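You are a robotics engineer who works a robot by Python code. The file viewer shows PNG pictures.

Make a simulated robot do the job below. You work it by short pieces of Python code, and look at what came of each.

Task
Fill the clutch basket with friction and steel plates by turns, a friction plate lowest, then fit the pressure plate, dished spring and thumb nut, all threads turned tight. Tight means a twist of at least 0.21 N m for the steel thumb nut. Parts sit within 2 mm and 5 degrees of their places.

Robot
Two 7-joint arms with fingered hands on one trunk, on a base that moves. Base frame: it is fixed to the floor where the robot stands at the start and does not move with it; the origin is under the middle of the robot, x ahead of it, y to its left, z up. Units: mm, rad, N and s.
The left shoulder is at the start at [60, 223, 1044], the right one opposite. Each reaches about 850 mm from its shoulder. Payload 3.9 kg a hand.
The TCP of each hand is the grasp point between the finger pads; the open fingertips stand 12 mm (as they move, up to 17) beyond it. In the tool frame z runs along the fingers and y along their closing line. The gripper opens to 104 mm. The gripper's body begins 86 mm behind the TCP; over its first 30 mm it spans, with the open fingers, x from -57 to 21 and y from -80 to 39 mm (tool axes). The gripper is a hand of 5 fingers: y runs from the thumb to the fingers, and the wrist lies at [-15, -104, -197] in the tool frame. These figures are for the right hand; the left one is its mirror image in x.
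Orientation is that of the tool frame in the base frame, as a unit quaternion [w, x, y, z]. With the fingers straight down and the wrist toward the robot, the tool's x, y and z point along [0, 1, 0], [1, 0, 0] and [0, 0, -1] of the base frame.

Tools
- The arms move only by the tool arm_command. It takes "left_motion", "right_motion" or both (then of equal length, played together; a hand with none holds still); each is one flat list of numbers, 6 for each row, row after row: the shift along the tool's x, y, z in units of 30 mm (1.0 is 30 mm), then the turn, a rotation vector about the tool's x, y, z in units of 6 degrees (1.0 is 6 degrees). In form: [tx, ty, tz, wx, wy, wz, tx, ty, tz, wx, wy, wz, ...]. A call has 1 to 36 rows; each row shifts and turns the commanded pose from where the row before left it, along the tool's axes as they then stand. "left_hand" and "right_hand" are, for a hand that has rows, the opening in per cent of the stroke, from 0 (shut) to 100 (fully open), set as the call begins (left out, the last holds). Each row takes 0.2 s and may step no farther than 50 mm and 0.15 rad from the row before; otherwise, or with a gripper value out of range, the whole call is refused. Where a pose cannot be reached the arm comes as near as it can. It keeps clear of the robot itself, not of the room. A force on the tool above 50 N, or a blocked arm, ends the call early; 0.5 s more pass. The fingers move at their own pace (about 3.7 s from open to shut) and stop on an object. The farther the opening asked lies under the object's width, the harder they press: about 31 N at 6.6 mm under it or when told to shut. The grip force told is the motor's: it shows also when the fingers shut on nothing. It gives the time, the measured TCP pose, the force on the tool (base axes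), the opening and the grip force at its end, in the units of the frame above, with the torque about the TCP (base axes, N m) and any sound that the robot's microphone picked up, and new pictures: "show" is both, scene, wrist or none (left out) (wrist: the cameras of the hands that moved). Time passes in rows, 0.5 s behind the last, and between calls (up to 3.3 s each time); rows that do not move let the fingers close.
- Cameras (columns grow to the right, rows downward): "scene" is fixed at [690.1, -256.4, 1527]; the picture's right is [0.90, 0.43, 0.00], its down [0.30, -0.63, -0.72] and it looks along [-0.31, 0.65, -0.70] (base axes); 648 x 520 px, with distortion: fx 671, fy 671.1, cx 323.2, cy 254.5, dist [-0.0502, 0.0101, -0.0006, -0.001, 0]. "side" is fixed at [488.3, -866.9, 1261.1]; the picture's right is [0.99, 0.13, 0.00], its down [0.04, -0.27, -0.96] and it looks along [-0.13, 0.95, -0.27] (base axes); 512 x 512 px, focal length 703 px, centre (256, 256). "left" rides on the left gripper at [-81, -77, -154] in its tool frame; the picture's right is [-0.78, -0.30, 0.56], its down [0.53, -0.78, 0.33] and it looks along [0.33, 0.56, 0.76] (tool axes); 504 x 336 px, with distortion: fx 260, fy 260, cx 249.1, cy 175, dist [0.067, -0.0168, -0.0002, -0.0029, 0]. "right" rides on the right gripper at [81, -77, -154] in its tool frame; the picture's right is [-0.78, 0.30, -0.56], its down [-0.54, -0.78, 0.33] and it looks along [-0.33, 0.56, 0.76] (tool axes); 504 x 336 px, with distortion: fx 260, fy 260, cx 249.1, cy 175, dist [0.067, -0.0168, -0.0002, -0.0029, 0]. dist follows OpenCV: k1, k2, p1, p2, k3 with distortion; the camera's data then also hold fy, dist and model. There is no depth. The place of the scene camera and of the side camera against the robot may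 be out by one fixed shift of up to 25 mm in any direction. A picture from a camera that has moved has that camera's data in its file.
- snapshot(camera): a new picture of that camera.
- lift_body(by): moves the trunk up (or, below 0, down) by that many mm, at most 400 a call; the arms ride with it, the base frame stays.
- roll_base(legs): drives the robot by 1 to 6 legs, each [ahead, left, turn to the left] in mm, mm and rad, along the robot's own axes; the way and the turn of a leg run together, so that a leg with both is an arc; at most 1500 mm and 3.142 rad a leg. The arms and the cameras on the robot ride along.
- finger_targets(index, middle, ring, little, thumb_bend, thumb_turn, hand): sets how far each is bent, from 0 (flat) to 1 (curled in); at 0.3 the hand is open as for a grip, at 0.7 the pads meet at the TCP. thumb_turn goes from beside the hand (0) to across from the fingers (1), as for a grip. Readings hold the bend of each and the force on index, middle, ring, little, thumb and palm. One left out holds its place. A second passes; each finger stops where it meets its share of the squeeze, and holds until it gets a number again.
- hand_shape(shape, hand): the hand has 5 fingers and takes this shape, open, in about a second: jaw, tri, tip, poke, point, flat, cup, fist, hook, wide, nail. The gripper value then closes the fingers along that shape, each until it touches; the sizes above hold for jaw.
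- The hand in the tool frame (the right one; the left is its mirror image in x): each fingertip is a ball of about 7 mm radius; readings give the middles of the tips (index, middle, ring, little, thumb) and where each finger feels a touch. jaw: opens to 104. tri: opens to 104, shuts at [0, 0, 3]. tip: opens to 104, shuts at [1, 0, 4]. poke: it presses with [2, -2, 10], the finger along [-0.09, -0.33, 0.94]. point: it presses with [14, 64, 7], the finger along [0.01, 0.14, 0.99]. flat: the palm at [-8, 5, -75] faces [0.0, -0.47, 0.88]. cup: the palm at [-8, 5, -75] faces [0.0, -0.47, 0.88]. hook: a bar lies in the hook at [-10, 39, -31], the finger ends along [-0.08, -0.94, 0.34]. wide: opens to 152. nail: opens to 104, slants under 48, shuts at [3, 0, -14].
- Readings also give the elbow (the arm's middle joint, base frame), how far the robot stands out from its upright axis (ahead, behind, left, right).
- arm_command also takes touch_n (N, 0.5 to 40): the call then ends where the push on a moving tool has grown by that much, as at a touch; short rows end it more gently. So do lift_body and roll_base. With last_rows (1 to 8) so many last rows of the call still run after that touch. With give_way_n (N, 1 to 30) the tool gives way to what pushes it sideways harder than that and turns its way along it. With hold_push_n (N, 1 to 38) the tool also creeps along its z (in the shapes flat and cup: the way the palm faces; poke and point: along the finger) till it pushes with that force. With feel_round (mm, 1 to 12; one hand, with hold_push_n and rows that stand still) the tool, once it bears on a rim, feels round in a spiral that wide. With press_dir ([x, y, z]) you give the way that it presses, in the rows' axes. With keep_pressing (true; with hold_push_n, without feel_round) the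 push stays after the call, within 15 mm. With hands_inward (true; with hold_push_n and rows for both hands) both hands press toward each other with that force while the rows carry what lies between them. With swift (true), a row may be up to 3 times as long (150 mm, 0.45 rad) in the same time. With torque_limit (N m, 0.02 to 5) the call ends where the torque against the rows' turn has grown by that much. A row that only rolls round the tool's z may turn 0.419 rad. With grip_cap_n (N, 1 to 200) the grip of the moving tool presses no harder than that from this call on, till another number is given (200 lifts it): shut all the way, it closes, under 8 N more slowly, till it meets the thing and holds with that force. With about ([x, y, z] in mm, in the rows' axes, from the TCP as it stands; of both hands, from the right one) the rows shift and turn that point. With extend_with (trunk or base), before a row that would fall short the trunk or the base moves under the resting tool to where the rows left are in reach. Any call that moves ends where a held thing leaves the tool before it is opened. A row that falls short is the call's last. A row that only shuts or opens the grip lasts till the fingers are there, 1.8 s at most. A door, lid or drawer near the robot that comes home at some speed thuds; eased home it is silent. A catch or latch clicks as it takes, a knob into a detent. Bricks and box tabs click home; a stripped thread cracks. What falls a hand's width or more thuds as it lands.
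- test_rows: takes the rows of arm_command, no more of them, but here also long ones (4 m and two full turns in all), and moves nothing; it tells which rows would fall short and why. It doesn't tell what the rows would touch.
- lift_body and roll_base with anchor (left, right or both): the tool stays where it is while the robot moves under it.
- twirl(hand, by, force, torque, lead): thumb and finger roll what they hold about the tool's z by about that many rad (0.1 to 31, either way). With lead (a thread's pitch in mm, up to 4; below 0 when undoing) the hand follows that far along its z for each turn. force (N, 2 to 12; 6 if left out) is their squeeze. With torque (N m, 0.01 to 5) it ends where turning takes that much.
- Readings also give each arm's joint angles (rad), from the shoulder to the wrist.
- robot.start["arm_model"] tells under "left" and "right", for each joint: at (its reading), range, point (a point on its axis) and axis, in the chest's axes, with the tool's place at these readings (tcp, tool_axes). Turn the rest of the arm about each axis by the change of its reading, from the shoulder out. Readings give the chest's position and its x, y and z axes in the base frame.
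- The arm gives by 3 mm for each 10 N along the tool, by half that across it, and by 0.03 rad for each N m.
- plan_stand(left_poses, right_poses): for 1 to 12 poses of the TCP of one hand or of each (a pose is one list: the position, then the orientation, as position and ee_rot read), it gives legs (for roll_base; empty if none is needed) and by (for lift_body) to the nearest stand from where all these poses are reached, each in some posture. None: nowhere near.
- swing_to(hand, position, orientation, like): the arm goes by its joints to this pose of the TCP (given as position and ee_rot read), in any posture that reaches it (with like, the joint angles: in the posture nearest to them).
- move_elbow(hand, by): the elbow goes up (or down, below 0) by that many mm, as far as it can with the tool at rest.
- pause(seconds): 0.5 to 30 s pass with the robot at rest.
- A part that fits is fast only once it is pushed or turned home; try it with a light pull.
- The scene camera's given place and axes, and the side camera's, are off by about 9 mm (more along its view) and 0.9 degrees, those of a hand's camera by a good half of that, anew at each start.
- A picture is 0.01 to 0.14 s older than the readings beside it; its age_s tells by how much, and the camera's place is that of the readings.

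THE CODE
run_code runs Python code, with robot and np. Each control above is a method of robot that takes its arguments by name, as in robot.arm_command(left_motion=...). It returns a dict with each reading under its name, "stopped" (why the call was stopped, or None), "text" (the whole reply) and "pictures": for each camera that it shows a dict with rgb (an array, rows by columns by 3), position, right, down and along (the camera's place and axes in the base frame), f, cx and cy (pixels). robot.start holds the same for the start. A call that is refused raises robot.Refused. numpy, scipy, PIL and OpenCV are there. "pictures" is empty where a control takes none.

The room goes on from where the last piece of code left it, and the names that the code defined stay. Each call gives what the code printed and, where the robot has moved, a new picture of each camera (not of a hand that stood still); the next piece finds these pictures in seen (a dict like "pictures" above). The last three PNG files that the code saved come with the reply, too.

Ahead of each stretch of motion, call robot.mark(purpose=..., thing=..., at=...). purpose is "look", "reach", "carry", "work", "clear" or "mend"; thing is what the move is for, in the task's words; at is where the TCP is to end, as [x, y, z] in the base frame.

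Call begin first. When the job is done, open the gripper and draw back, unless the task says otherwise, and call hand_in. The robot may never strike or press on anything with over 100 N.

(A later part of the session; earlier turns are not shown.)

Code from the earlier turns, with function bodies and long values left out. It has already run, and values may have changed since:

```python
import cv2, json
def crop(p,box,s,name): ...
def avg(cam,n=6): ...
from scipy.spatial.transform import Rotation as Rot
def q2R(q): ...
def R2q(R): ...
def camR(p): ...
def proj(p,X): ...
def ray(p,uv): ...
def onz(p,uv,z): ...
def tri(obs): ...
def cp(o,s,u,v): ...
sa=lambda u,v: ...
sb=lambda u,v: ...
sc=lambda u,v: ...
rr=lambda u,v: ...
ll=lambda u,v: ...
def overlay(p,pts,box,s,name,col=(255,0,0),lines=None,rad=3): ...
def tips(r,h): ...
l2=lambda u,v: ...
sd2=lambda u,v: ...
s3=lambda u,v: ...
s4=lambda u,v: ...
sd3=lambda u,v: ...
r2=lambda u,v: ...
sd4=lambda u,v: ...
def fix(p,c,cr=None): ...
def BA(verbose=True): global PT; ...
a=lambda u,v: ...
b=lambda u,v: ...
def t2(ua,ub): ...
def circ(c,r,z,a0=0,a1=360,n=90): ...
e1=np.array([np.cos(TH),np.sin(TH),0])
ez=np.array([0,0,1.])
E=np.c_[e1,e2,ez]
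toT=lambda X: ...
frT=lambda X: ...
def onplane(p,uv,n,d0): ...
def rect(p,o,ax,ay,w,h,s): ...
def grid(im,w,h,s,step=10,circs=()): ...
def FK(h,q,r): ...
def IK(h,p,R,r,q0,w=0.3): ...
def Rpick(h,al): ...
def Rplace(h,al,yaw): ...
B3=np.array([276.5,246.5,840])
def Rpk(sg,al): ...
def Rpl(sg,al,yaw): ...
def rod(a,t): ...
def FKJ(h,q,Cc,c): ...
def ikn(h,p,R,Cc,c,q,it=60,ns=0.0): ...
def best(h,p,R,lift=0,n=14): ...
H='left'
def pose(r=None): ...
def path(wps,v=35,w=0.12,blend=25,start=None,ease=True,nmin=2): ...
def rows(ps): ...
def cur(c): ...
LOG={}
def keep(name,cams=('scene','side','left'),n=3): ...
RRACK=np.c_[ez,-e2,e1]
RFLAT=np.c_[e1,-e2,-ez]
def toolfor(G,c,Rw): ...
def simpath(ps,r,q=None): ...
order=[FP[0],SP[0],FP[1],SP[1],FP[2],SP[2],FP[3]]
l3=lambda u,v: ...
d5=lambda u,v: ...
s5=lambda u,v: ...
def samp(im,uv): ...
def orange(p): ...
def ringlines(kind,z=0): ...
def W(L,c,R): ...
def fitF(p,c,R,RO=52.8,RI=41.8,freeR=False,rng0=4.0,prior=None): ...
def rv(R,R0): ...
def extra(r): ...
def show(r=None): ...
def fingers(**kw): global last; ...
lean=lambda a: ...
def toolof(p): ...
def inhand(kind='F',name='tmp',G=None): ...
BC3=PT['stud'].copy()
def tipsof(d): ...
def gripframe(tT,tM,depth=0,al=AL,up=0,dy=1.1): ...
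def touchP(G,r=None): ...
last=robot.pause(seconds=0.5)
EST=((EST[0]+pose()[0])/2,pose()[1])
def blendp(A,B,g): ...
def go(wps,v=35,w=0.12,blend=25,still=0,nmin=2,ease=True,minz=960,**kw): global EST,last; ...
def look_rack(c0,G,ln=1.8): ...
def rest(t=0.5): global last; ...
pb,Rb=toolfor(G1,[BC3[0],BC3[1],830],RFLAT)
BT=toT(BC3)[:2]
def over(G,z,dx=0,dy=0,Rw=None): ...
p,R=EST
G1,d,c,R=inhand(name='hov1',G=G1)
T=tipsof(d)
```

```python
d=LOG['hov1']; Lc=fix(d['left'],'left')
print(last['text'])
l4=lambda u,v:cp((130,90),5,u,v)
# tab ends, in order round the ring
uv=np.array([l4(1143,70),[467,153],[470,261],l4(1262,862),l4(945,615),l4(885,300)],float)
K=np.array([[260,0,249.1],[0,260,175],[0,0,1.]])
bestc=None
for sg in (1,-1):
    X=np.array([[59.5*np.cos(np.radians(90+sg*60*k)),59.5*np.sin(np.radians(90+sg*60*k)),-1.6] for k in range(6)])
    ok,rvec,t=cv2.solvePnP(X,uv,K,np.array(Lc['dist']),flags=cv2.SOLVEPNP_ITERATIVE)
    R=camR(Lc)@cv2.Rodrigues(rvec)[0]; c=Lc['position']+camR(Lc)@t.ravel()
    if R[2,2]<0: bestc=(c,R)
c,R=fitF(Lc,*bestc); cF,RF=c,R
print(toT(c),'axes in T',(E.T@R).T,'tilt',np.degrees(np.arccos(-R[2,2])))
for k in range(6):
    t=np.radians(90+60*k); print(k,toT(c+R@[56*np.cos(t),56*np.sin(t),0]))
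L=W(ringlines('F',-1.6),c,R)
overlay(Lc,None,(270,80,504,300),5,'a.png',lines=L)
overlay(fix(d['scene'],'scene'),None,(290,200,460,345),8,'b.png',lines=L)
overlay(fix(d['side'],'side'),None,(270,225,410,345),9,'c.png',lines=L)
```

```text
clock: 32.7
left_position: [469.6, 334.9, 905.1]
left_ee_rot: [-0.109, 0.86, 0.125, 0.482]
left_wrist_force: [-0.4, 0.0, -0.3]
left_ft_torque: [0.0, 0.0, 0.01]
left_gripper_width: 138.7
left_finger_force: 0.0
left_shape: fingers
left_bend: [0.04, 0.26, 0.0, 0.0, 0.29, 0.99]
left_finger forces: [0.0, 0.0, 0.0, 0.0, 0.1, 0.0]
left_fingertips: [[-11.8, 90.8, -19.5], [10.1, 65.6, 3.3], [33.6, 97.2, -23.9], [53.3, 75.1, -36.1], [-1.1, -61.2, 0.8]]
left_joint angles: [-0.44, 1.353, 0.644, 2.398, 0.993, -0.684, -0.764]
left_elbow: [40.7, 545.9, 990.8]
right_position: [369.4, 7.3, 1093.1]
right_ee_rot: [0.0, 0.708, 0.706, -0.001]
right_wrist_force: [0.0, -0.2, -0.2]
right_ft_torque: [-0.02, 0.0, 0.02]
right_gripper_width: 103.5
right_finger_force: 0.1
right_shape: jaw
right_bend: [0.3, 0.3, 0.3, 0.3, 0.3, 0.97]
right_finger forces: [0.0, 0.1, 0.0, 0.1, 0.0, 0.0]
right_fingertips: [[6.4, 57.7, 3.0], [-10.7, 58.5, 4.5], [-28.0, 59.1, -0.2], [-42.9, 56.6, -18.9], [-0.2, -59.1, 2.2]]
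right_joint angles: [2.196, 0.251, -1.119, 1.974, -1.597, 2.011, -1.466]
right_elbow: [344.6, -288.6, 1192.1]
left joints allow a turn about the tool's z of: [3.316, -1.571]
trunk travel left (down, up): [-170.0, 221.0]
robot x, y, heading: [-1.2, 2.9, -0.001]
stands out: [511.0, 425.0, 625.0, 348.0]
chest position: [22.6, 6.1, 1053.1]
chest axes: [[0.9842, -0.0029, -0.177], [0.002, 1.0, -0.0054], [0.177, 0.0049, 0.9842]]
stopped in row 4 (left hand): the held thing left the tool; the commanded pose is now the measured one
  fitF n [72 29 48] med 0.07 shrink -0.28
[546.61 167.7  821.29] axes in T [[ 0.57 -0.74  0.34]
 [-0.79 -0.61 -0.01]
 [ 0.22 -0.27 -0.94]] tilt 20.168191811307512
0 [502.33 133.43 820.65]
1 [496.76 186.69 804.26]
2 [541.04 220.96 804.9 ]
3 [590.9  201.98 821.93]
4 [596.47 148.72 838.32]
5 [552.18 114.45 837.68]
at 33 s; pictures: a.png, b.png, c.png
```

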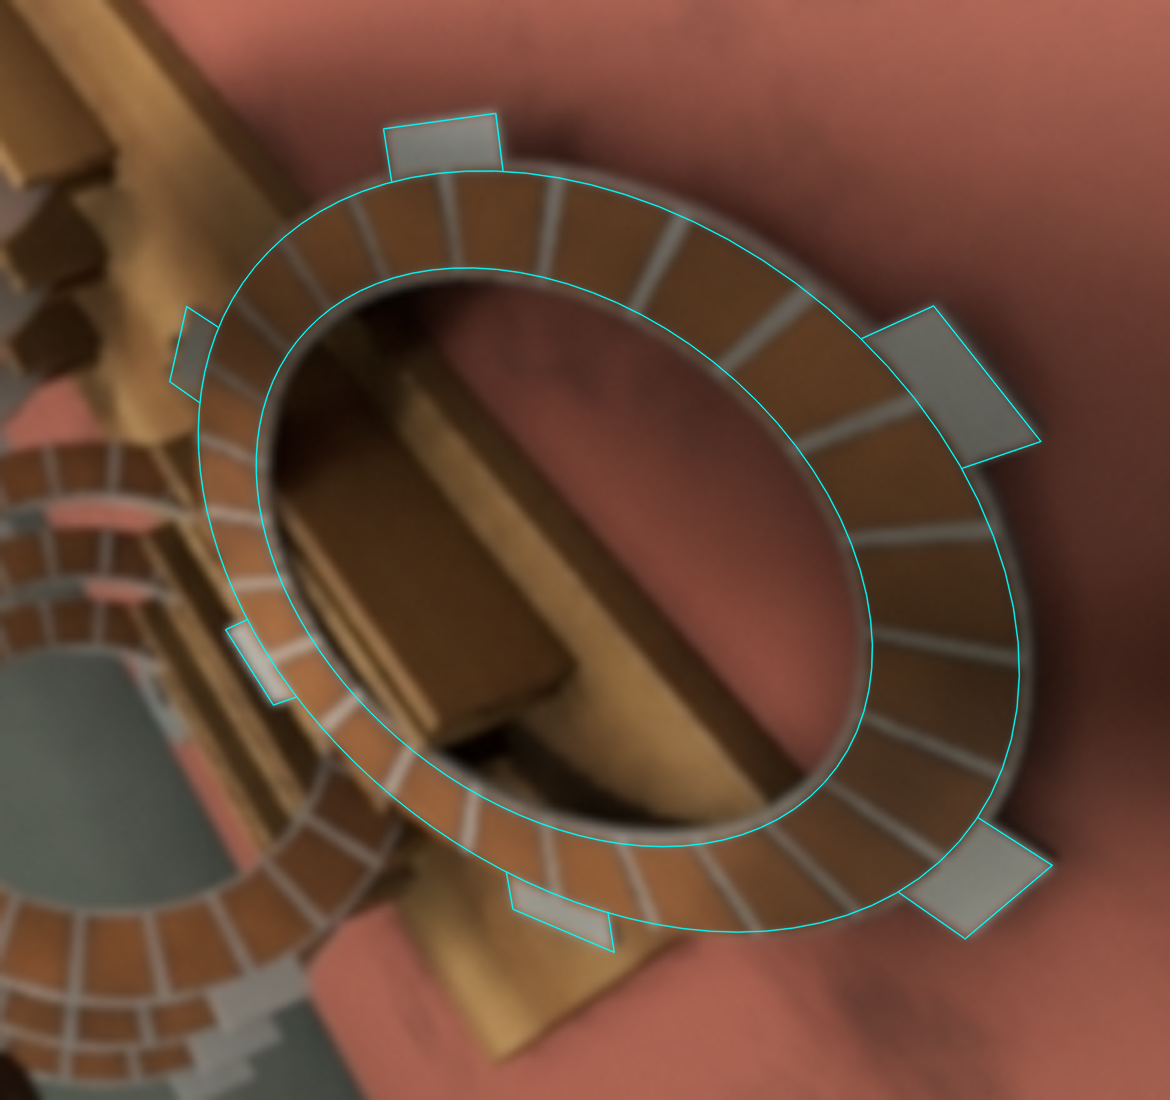

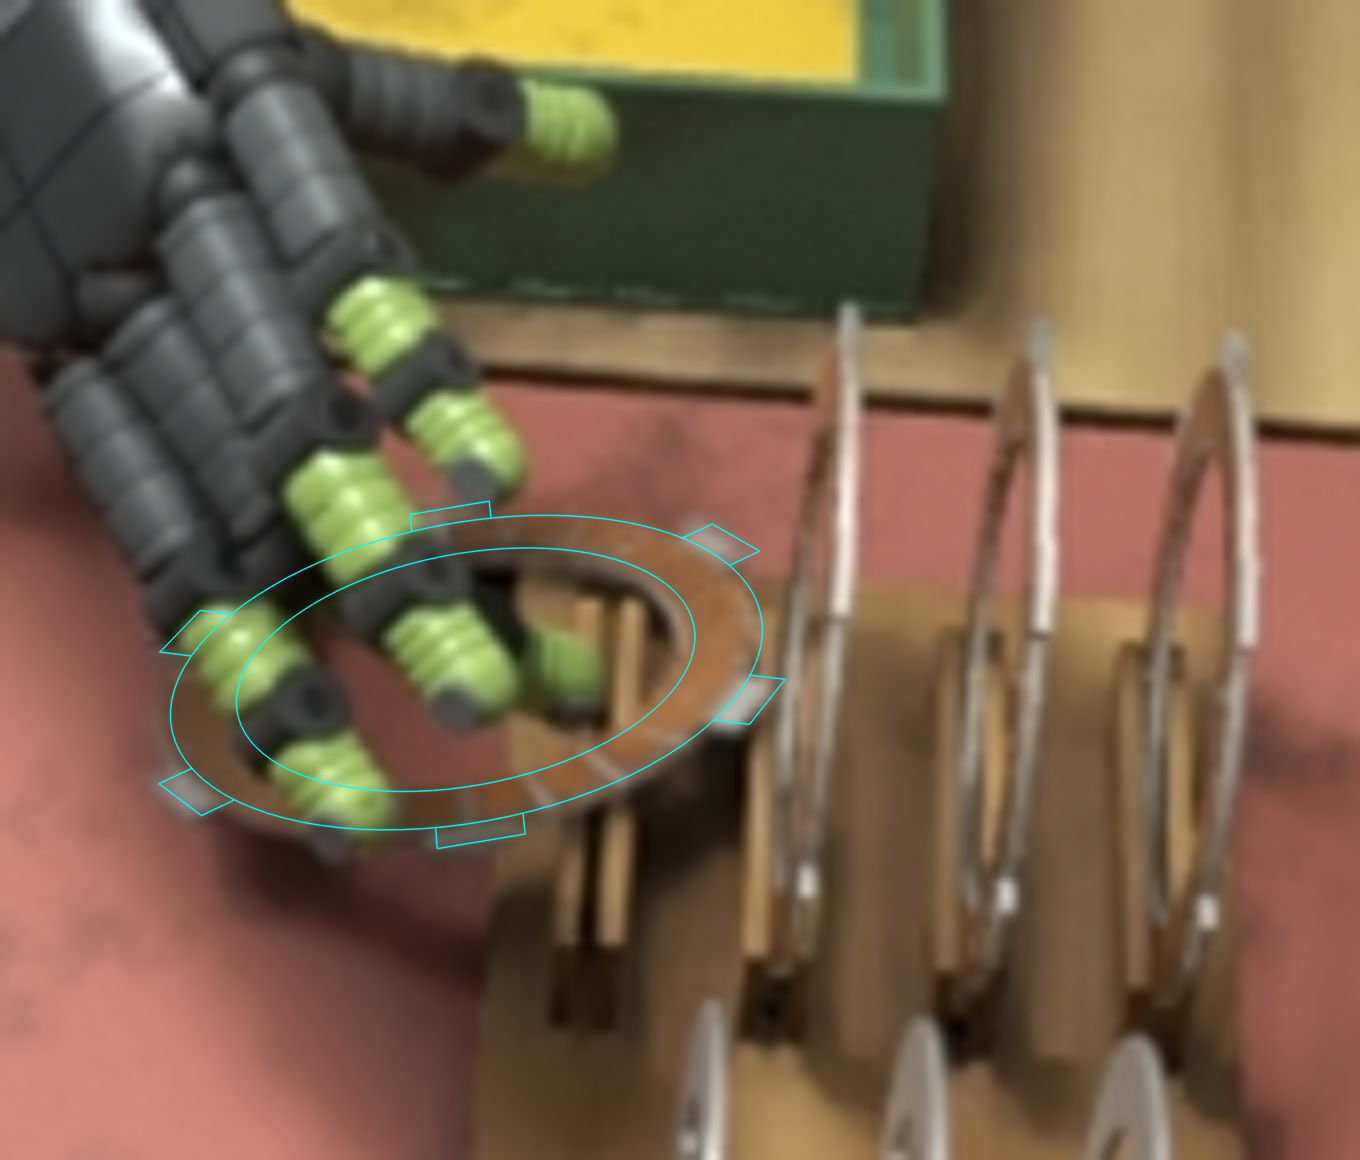

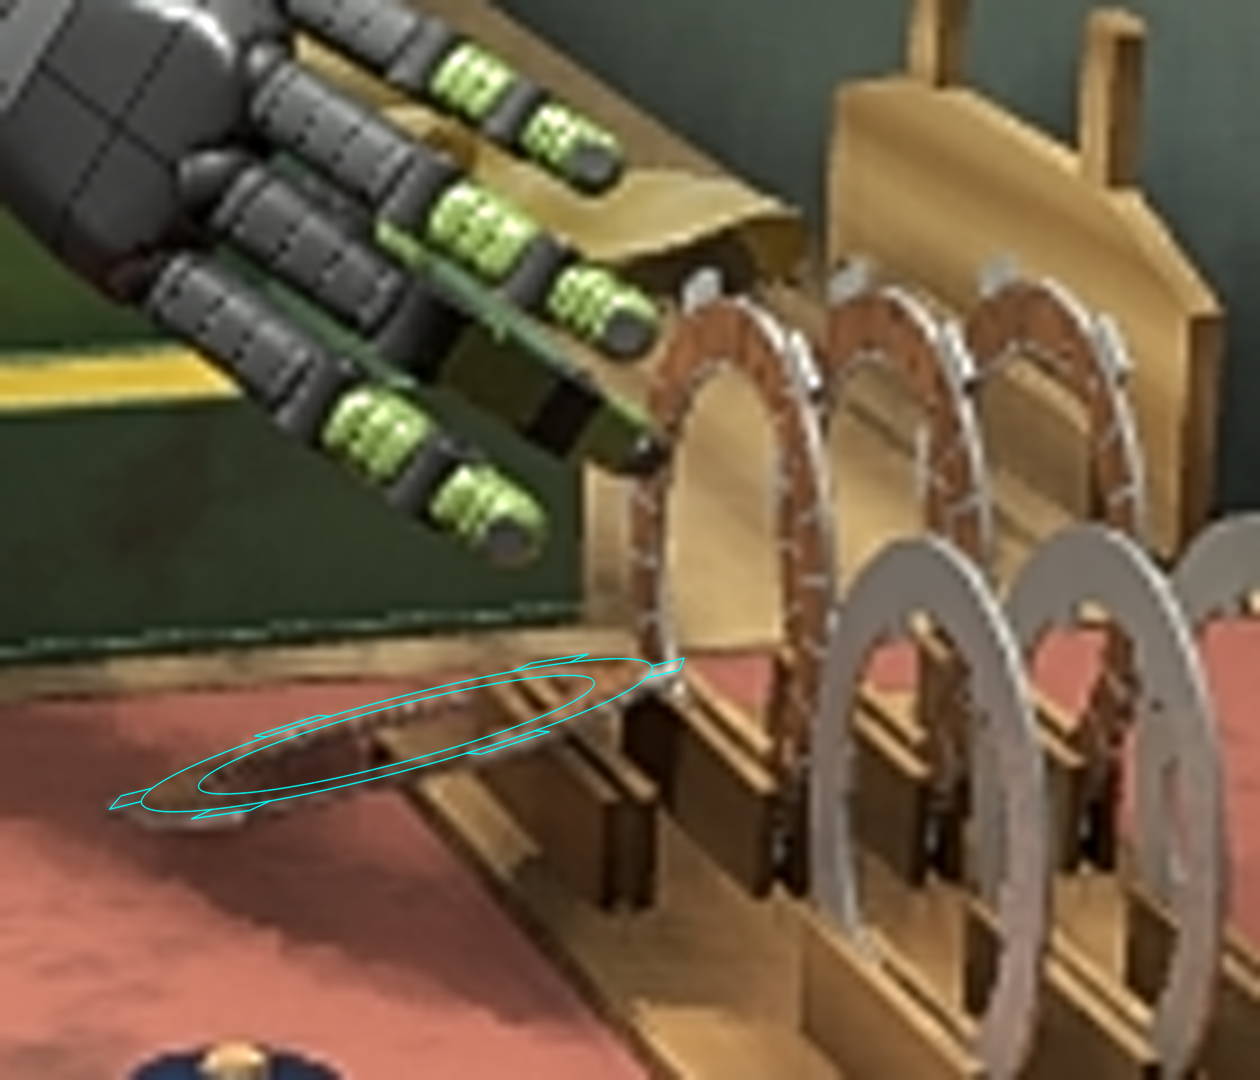

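```python
def Rz(a): return Rot.from_rotvec([0,0,np.radians(a)]).as_matrix()
def Rx(a): return Rot.from_rotvec([np.radians(a),0,0]).as_matrix()
def Rdown(h):
    y=np.array([np.cos(np.radians(h)),np.sin(np.radians(h)),0]); return np.c_[np.cross(y,-ez),y,-ez]
cF2=cF+[0,0,-0.7]
RF2=RF@Rz(-30)   # y -> between tabs 0 and 5
print(toT(RF2[:,1]))
pF=cF2+RF2@[-2.5,47,-3]
q=np.array(last['left_joint angles']); s0=pose()
def seg(n,w):
    global q,s0
    ps=path(w,start=s0); o=simpath(ps,last,q); q=o[-1][0]; s0=ps[-1]
    print(n,len(ps),q,'minz',min(x[3][2] for x in o).round(),'margin',min(x[2] for x in o).round(2),'err',max(x[1] for x in o).round(1),o[-1][3])
seg('pick',[(pF-50*RF2[:,2],RF2),(pF,RF2)])
Rb=Rdown(-100)@Rx(-8); pb=B3+[0,0,6]+Rb@[-2.5,47,-3]; print(Rb[:,1])
seg('place',[(pF+[0,0,80],RF2),(pb+[0,0,70],Rb),(pb,Rb)])
for c in order[1:]:
    R=lean(1.8)@Rz(60); p=c+R@[-2.5,-50,-3]
    if c is order[1]: print(toT(R[:,1]))
    seg('in',[(pb+[0,0,60],Rb),(p-40*R[:,2],R),(p,R)])
    Rb=Rdown(-130)@Rx(6); pb=B3+[0,0,3]+Rb@[-2.5,-50,-3]
    seg('out',[(p+[0,0,45],R),(pb+[0,0,70],Rb),(pb,Rb)])
print(Rb[:,1])
```

```text
[-0.4  -0.9   0.16]
pick 12 [-0.7   1.81  0.63  1.86  2.52 -0.85 -1.73] minz 992.0 margin 0.13 err 0.0 [ 138.36  537.78 1092.18]
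[-0.17 -0.98  0.14]
place 14 [-0.43  1.68  0.54  2.42  2.26 -0.99 -1.08] minz 1074.0 margin 0.09 err 0.3 [  98.73  547.3  1073.61]
[-0.03 -0.5  -0.87]
in 21 [-0.67  2.53  0.58  2.32  0.47 -1.03 -0.34] minz 1074.0 margin 0.02 err 0.3 [ 276.27  400.53 1216.11]
out 19 [-0.29  2.07  0.29  2.17  2.42 -1.19 -1.77] minz 1183.0 margin 0.04 err 0.3 [ 148.56  507.26 1183.12]
in 18 [-0.29  1.84  0.22  2.38  0.45 -0.81 -0.97] minz 1101.0 margin 0.0 err 5.6 [ 118.24  536.92 1120.15]
out 19 [-0.26  2.13  0.22  2.18  2.47 -1.15 -1.82] minz 1124.0 margin 0.12 err 0.3 [ 150.87  498.07 1199.43]
in 18 [-0.65  2.56  0.52  2.22  0.46 -0.92 -0.34] minz 1203.0 margin 0.0 err 0.3 [ 276.57  393.64 1222.68]
out 19 [-0.27  2.1   0.25  2.18  2.45 -1.17 -1.8 ] minz 1192.0 margin 0.0 err 0.3 [ 149.33  502.33 1192.46]
in 18 [-0.37  1.94  0.25  2.26  0.44 -0.71 -0.91] minz 1130.0 margin 0.09 err 0.2 [ 138.59  526.53 1141.43]
out 19 [-0.23  2.2   0.15  2.18  2.54 -1.1  -1.9 ] minz 1148.0 margin 0.22 err 0.2 [ 154.02  485.13 1219.  ]
in 18 [-0.67  2.56  0.51  2.11  0.47 -0.83 -0.37] minz 1219.0 margin 0.0 err 0.3 [ 279.51  393.42 1219.2 ]
out 19 [-0.27  2.1   0.25  2.18  2.44 -1.17 -1.79] minz 1191.0 margin 0.0 err 0.3 [ 148.5   503.42 1190.88]
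in 18 [-0.45  1.99  0.33  2.15  0.47 -0.64 -0.91] minz 1139.0 margin 0.18 err 0.2 [ 156.18  519.33 1147.61]
out 19 [-0.22  2.21  0.14  2.18  2.55 -1.1  -1.91] minz 1154.0 margin 0.18 err 0.2 [ 154.    483.41 1221.6 ]
[-0.64 -0.76 -0.1 ]
at 33 s; pictures: none, as the robot has not moved
```

```python
robot.mark(purpose='mend',thing='fallen friction plate',at=[float(x) for x in pF])
last=robot.lift_body(by=140,anchor='left'); show(); print(last['left_joint angles'],last['left_elbow'],last['chest position'],last['chest axes'],last['right_position'])
last=robot.hand_shape(shape='tri',hand='left'); show(); print(last['left_bend'],last['left_fingertips'])
EST=pose()
```

```text
t 37.8 stop None | p [470.3 336.2 905.3] T [556.92 155.07 905.3 ] F [0.1, 0.7, 0.7]  M [0.0, 0.0, 0.05] w 138.6 ff [0.0, 0.0, 0.0, 0.0, 0.0, 0.0]
[-0.014, 1.236, -0.354, 2.11, 0.442, -0.407, -0.574] [32.9, 530.9, 1081.6] [-20.8, 7.7, 1196.7] [[0.9996, -0.0021, -0.0281], [0.002, 1.0, -0.0055], [0.0281, 0.0054, 0.9996]] [368.2, 8.8, 1232.1]
t 38.7 stop None | p [471.4 334.5 904.7] T [557.38 153.1  904.7 ] F [-0.1, 0.7, 0.0]  M [0.03, -0.01, -0.01] w 96.2 ff [0.1, 0.0, 0.0, 0.0, 0.0, 0.0]
[0.3, 0.3, 0.93, 0.93, 0.35, 1.0] [[-8.9, 59.5, 1.6], [9.2, 60.3, 4.2], [25.2, -6.8, -52.4], [37.1, -9.4, -57.4], [-0.3, -59.3, 2.6]]
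at 39 s; pictures: scene, right, left, side
```

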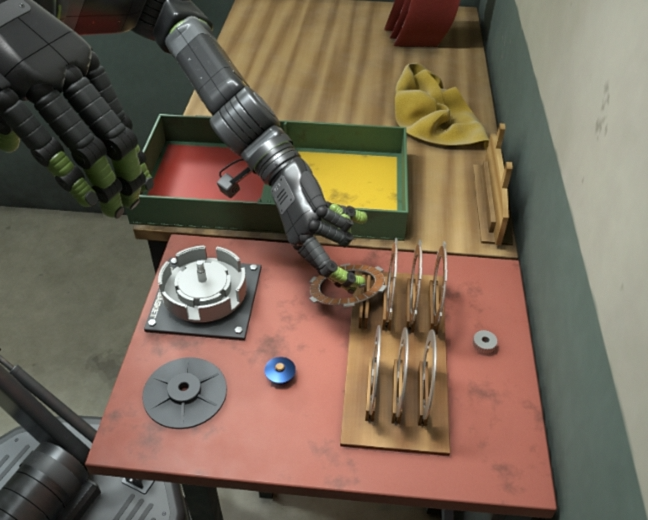

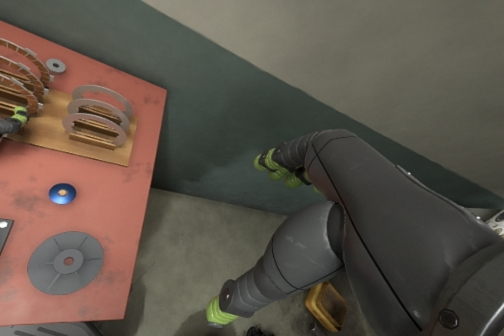

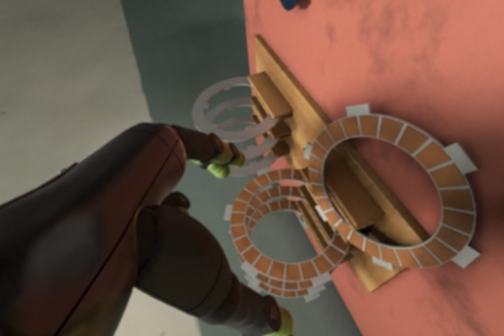

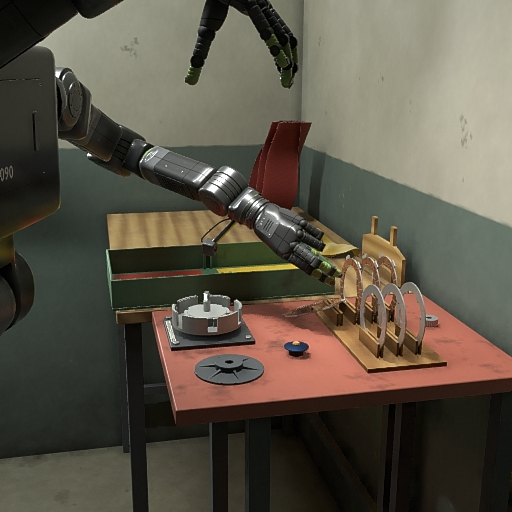

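```python
d=keep('clean',n=5)
pF=cF2+RF2@[0,47,-3]
robot.mark(purpose='mend',thing='fallen friction plate',at=[float(x) for x in pF])
go([(pF-60*RF2[:,2],blendp(EST,(pF,RF2),0.8)[1]),(pF-22*RF2[:,2],RF2)],v=25,w=0.1,left_hand=23,grip_cap_n=15,still=2)
print(last['left_fingertips'])
d=keep('preF'); Lc=fix(d['left'],'left')
c,R=fitF(Lc,cF2,RF2); print(toT(c),rv(R,RF2))
T=tipsof(d); print((T-c)@R)
L=W(ringlines('F',-1.6),c,R@Rz(30))
overlay(Lc,T,(130,90,400,336),5,'a.png',lines=L)
overlay(fix(d['side'],'side'),T,(240,215,380,335),9,'b.png',lines=L)
crop(LOG['clean']['scene'],(140,238,265,345),11,'c.png')
```

```text
t 48.8 stop None | p [443.  305.1 851.6] T [520.63 135.19 851.6 ] F [0.1, 0.0, -0.5] [0.01, -0.02, -0.17] M [0.02, 0.03, -0.05] w 23.9 ff [0.0, 0.0, 0.1, 0.0, 0.0, 0.0]
   rows 13 errT [-1.73  3.25 -0.09] [0.1  0.06 0.06] q [ 0.6   1.12 -0.76  1.58  2.   -1.05 -1.68] elbow [111.7, 510.6, 1072.5] pred [ 114.  514. 1077.]
[[-9.1, 18.8, 4.0], [8.8, 19.0, 4.6], [24.9, -7.0, -56.8], [36.6, -8.3, -62.0], [0.0, -20.3, 2.7]]
  fitF n [23 10 25] med 0.05 shrink -0.19
[546.47 166.2  819.68] [-0.73  0.43 -0.12]
[[-10.73  63.33 -22.61]
 [  7.17  63.53 -22.05]
 [ 23.13  38.55 -83.9 ]
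 [ 34.82  37.34 -89.15]
 [ -1.63  24.26 -24.57]]
at 49 s; pictures: scene, left, side, a.png, b.png, c.png
```

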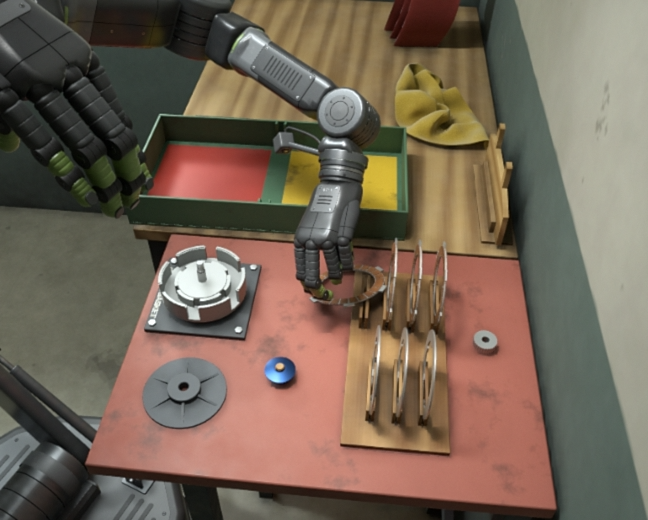

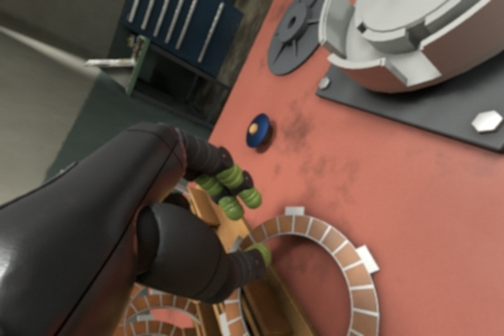

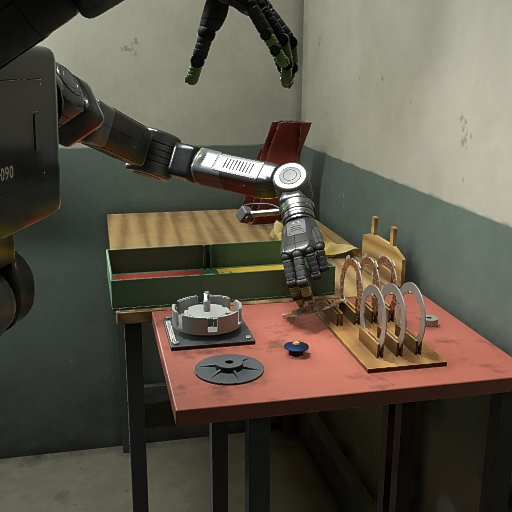

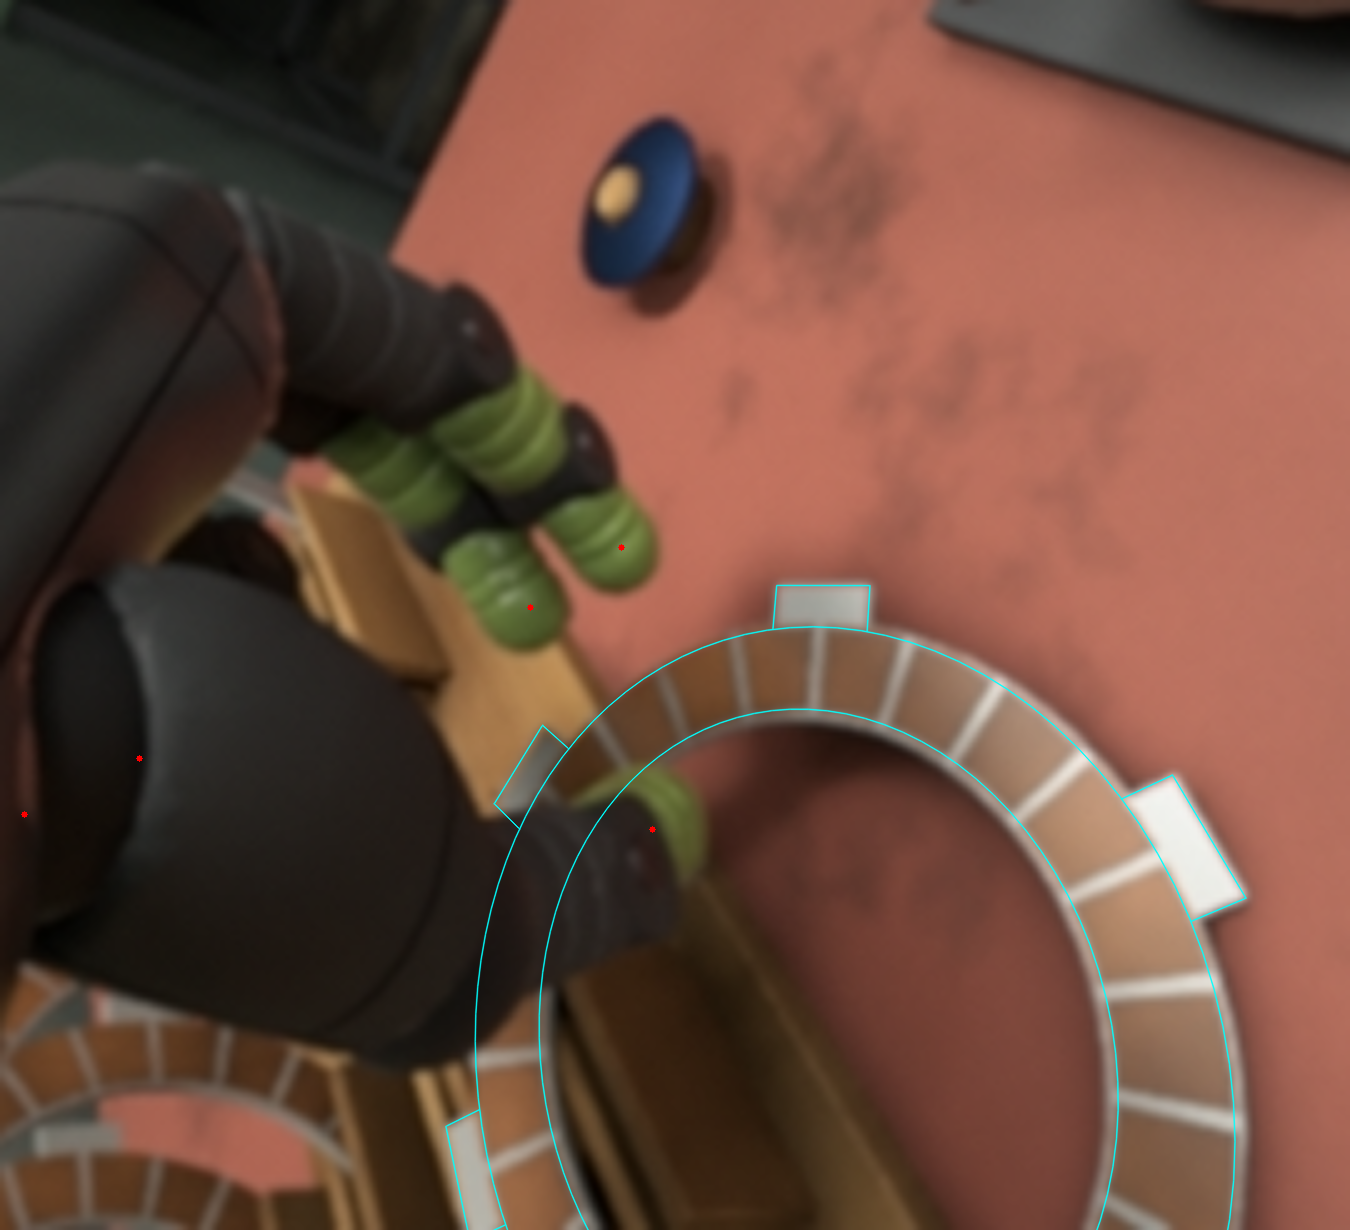

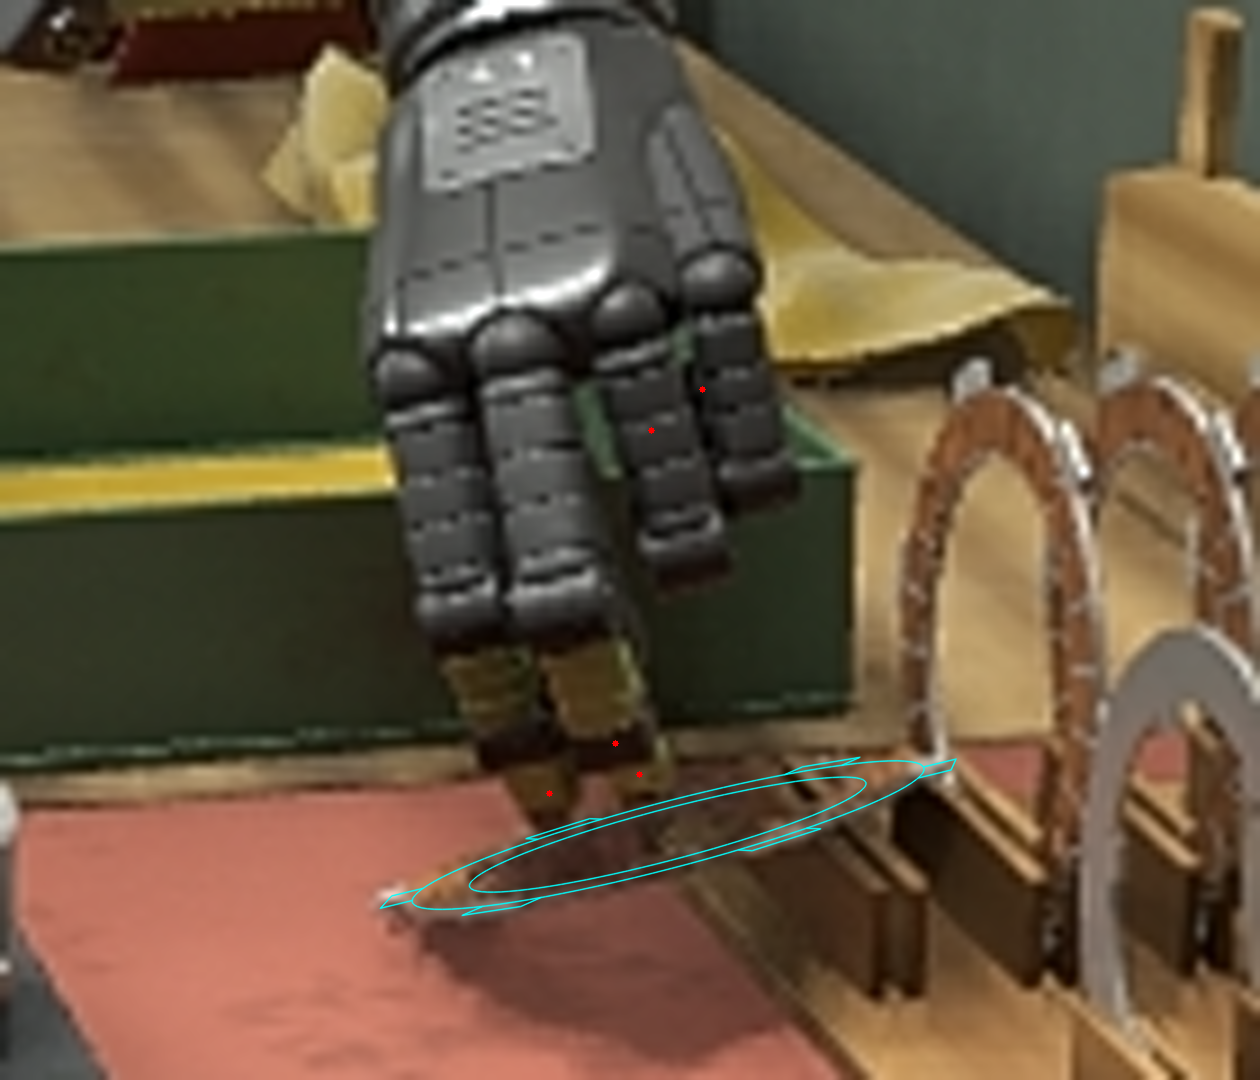

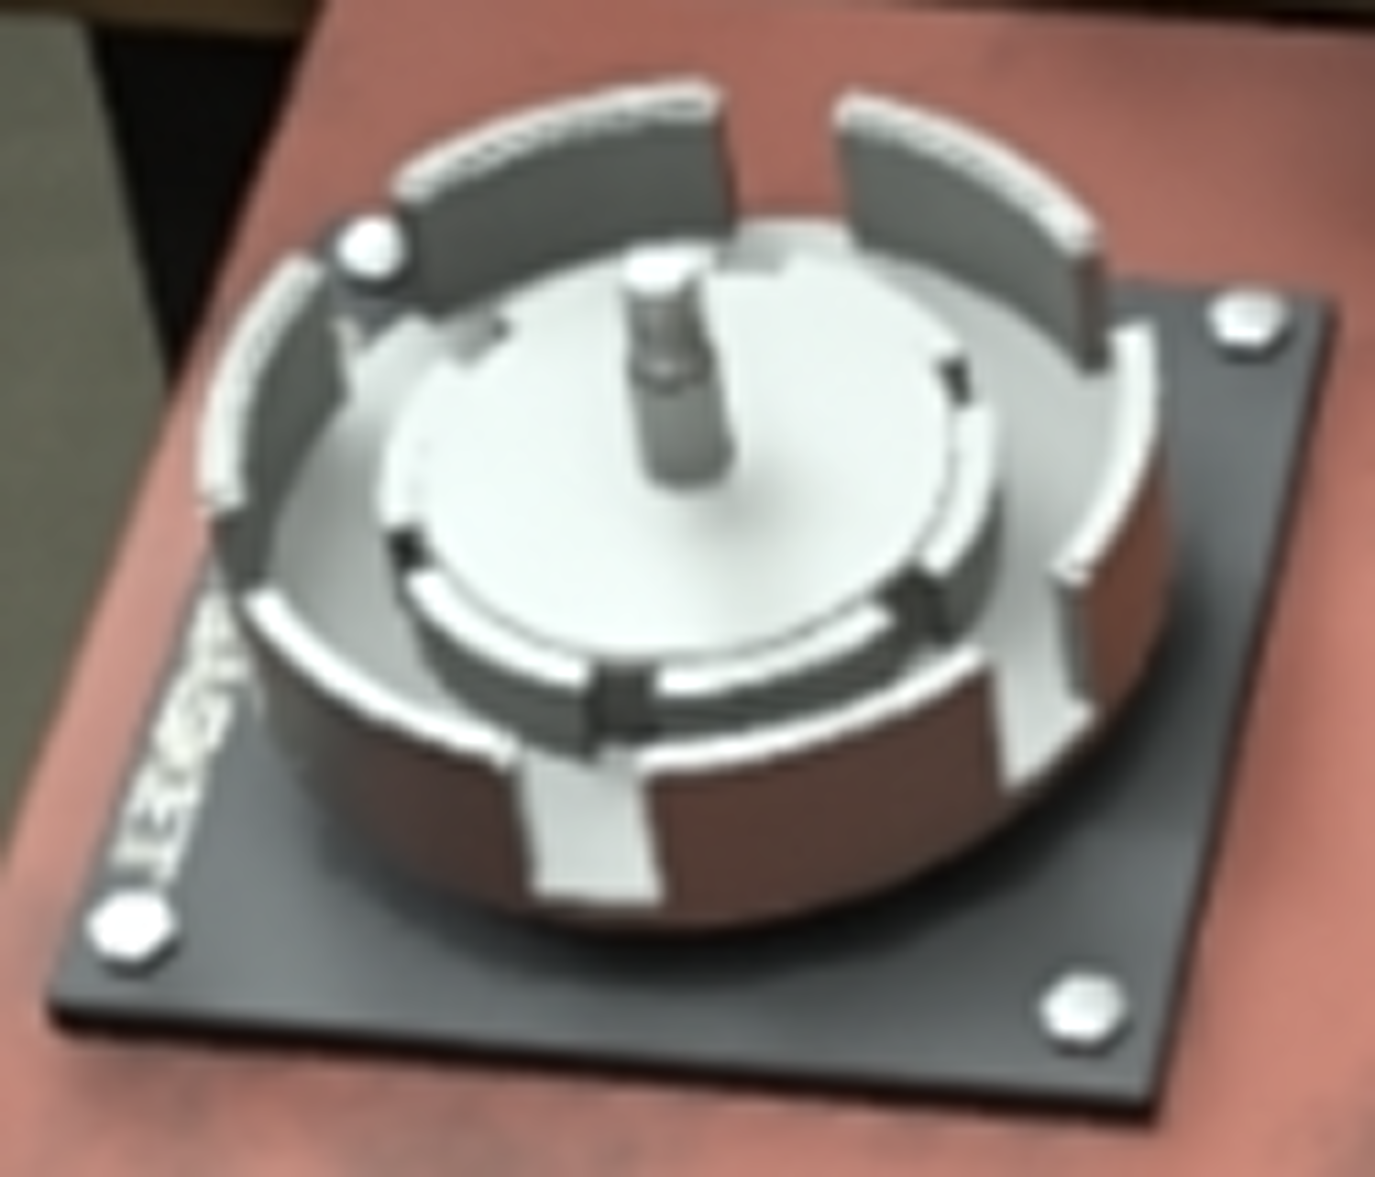

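```python
p,Rr=toolof(d['left'])
for n,uv,x in [('thumb IP',l4(640,862),-8.5),('index DIP',l4(585,443),-15.5),('index PIP',l4(474,335),-17)]:
    X=onplane(Lc,uv,Rr[:,0],p@Rr[:,0]+x); print(n,Rr.T@(X-p))
EST=blendp(EST,(p,Rr),0.6)
cF2,RF2=c,R
def pinchframe(rband,z=2.8,y0=0.0,tilt=2.5):
    Rg=Rx(tilt); return np.array([0,y0,z])-Rg@[0,rband,0],Rg
GII=pinchframe(46.9)
pg,Rg=toolfor(GII,cF2,RF2)
go([(pg-10*Rg[:,2],Rg),(pg,Rg)],v=10,blend=5)
d=keep('atF'); Lc=fix(d['left'],'left')
c,R=fitF(Lc,cF2,RF2); print(toT(c),rv(R,RF2))
T=tipsof(d); print((T-c)@R)
L=W(ringlines('F',-1.6),c,R@Rz(30))
overlay(Lc,T,(130,90,400,336),5,'a.png',lines=L)
```

```text
thumb IP [ -8.5  -30.25 -19.09]
index DIP [-15.5   28.39  -9.51]
index PIP [-17.    35.07 -33.77]
t 50.0 stop None | p [451.1 297.6 830.3] T [525.68 125.37 830.3 ] F [0.4, 0.1, -0.4]  M [-0.05, 0.05, 0.03] w 23.9 ff [0.0, 0.1, 0.0, 0.1, 0.0, 0.1]
   rows 4 errT [-1.5   0.46 -0.28] [-0.13 -0.01 -0.42] q [ 0.58  1.05 -0.75  1.48  2.05 -1.09 -1.78] elbow [122.2, 502.3, 1052.9] pred [ 122.  502. 1054.]
  fitF n [22  8 23] med 0.03 shrink -0.26
[545.43 166.59 819.6 ] [-0.11  0.05 -0.14]
[[ -9.9   66.19   0.31]
 [  8.    66.51   0.85]
 [ 24.06  37.82 -59.35]
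 [ 35.76  36.35 -64.52]
 [ -0.6   27.12   0.77]]
at 50 s; pictures: scene, left, side, a.png
```

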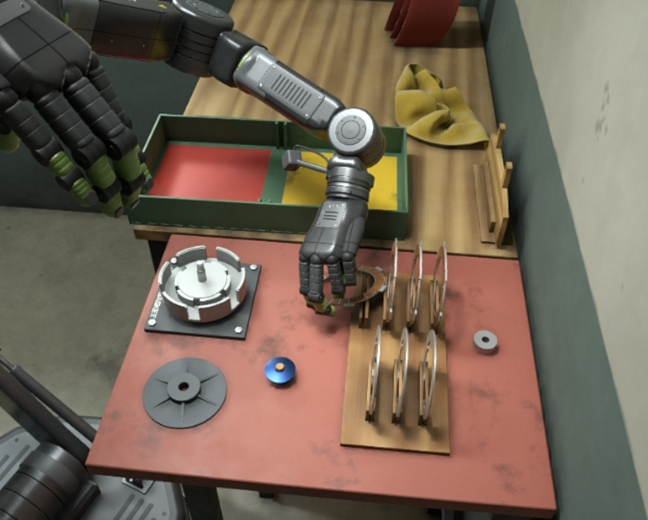

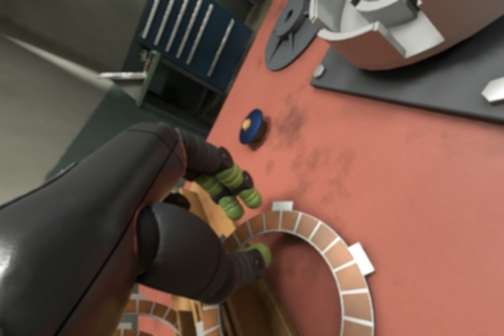

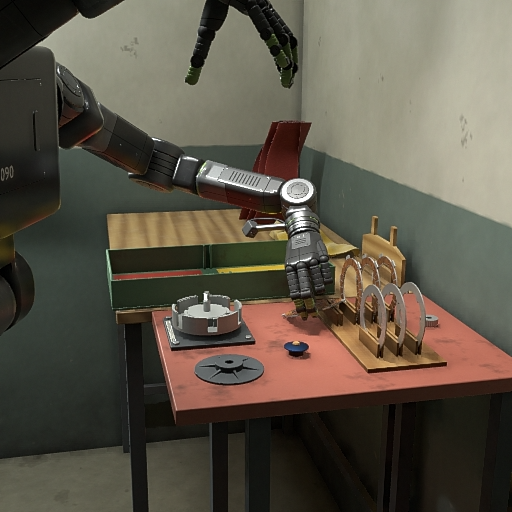

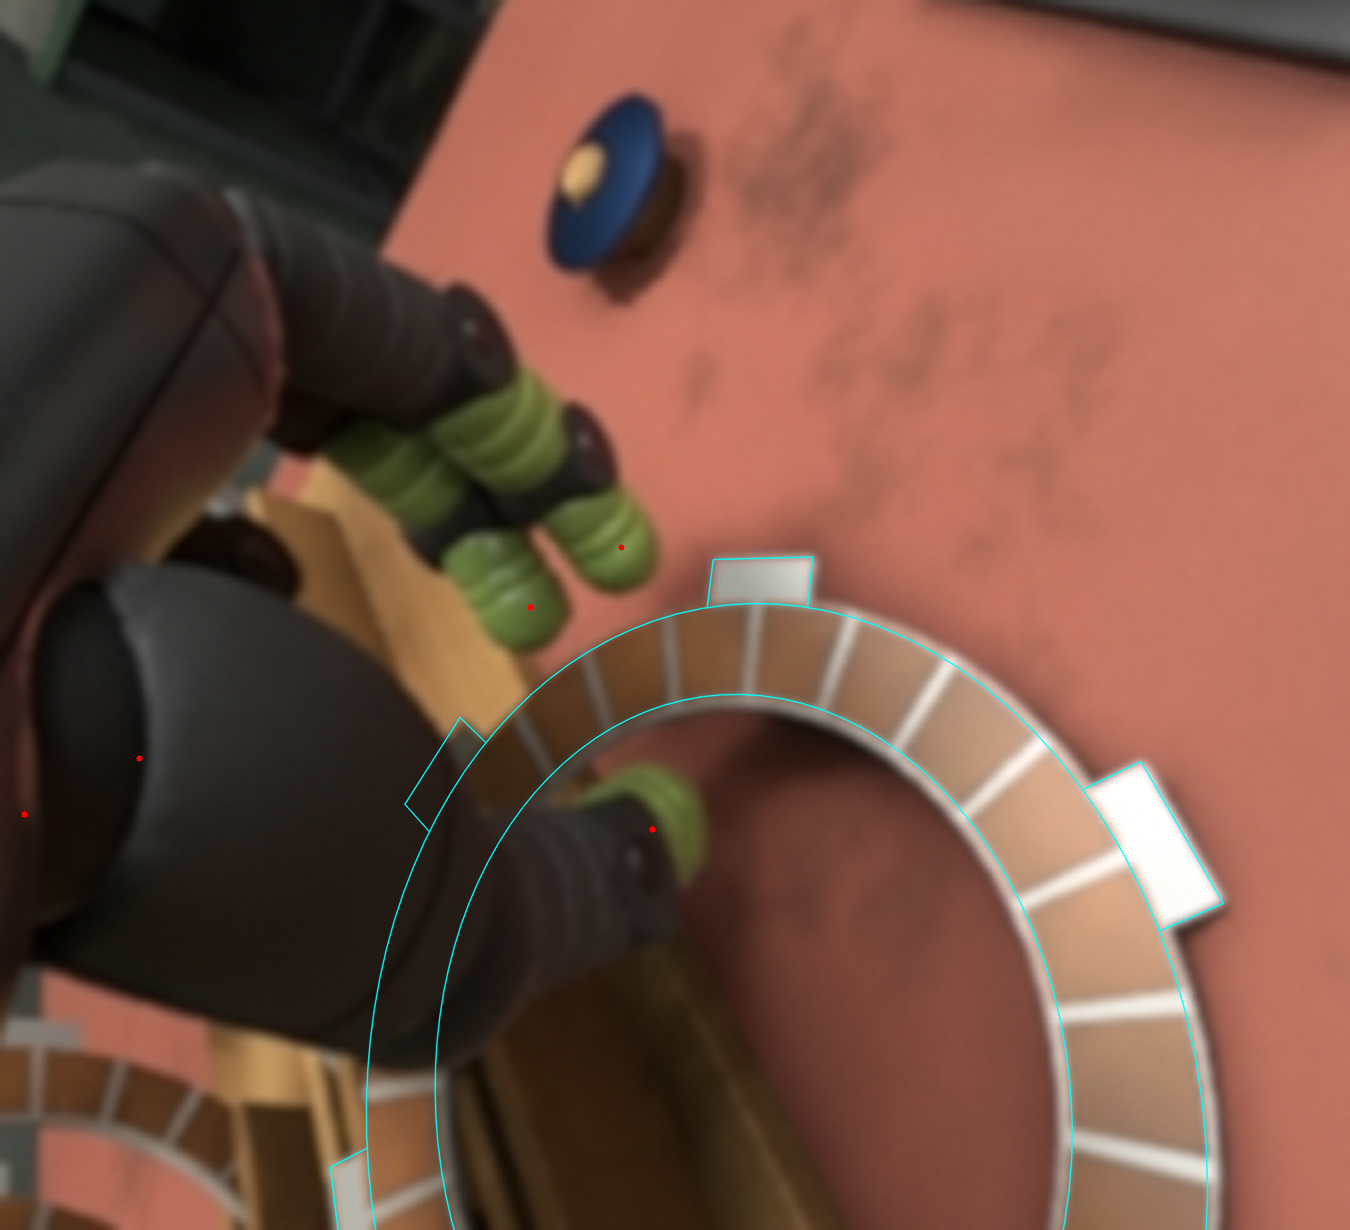

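```python
def grip(pct,n=2,**kw):
    global last
    last=robot.arm_command(**{H+'_motion':[0.]*6*n,H+'_hand':pct},**kw); show(); print('   tips',last[H+'_fingertips'],'grip',last[H+'_finger_force'])
def inhandF(name,G,G0,pic=True,rot=30):
    d=keep(name); Lc=fix(d['left'],'left'); p,Rr=toolof(d['left'])
    c,R=fitF(Lc,p+Rr@G[0],Rr@G[1]); G2=(Rr.T@(c-p),Rr.T@R)
    print('  ring T',toT(c),'in tool',G2[0],'vs nominal',G2[0]-G0[0],np.degrees(Rot.from_matrix(G0[1].T@G2[1]).as_rotvec()))
    touchP(G2)
    if pic: overlay(Lc,tipsof(d),(130,60,430,336),4.5,'a.png',lines=W(ringlines('F',-1.6),c,R@Rz(rot)))
    return G2,d,c,R
grip(0,3,grip_cap_n=15)
G1,d,c,R=inhandF('gF',GII,GII)
```

```text
t 51.9 stop None | p [451.1 297.8 830.3] T [525.75 125.56 830.3 ] F [-0.9, 0.1, 0.5] [0.17, -0.06, 0.13] M [0.0, -0.02, -0.01] w 4.7 ff [0.1, 0.1, 0.0, 0.0, 0.0, 0.0]
   tips [[-8.6, 5.1, 4.3], [9.7, 4.0, 1.2], [24.6, -7.0, -63.8], [36.1, -6.8, -69.2], [-1.2, -1.2, -0.5]] grip 15.0
  fitF n [35 20 24] med 0.01 shrink -0.29
  ring T [540.9  163.98 828.29] in tool [  0.04 -41.06  -7.26] vs nominal [ 0.04  5.79 -8.02] [-12.81 -10.57  14.41]
no touch
at 52 s; pictures: scene, left, side, a.png
```

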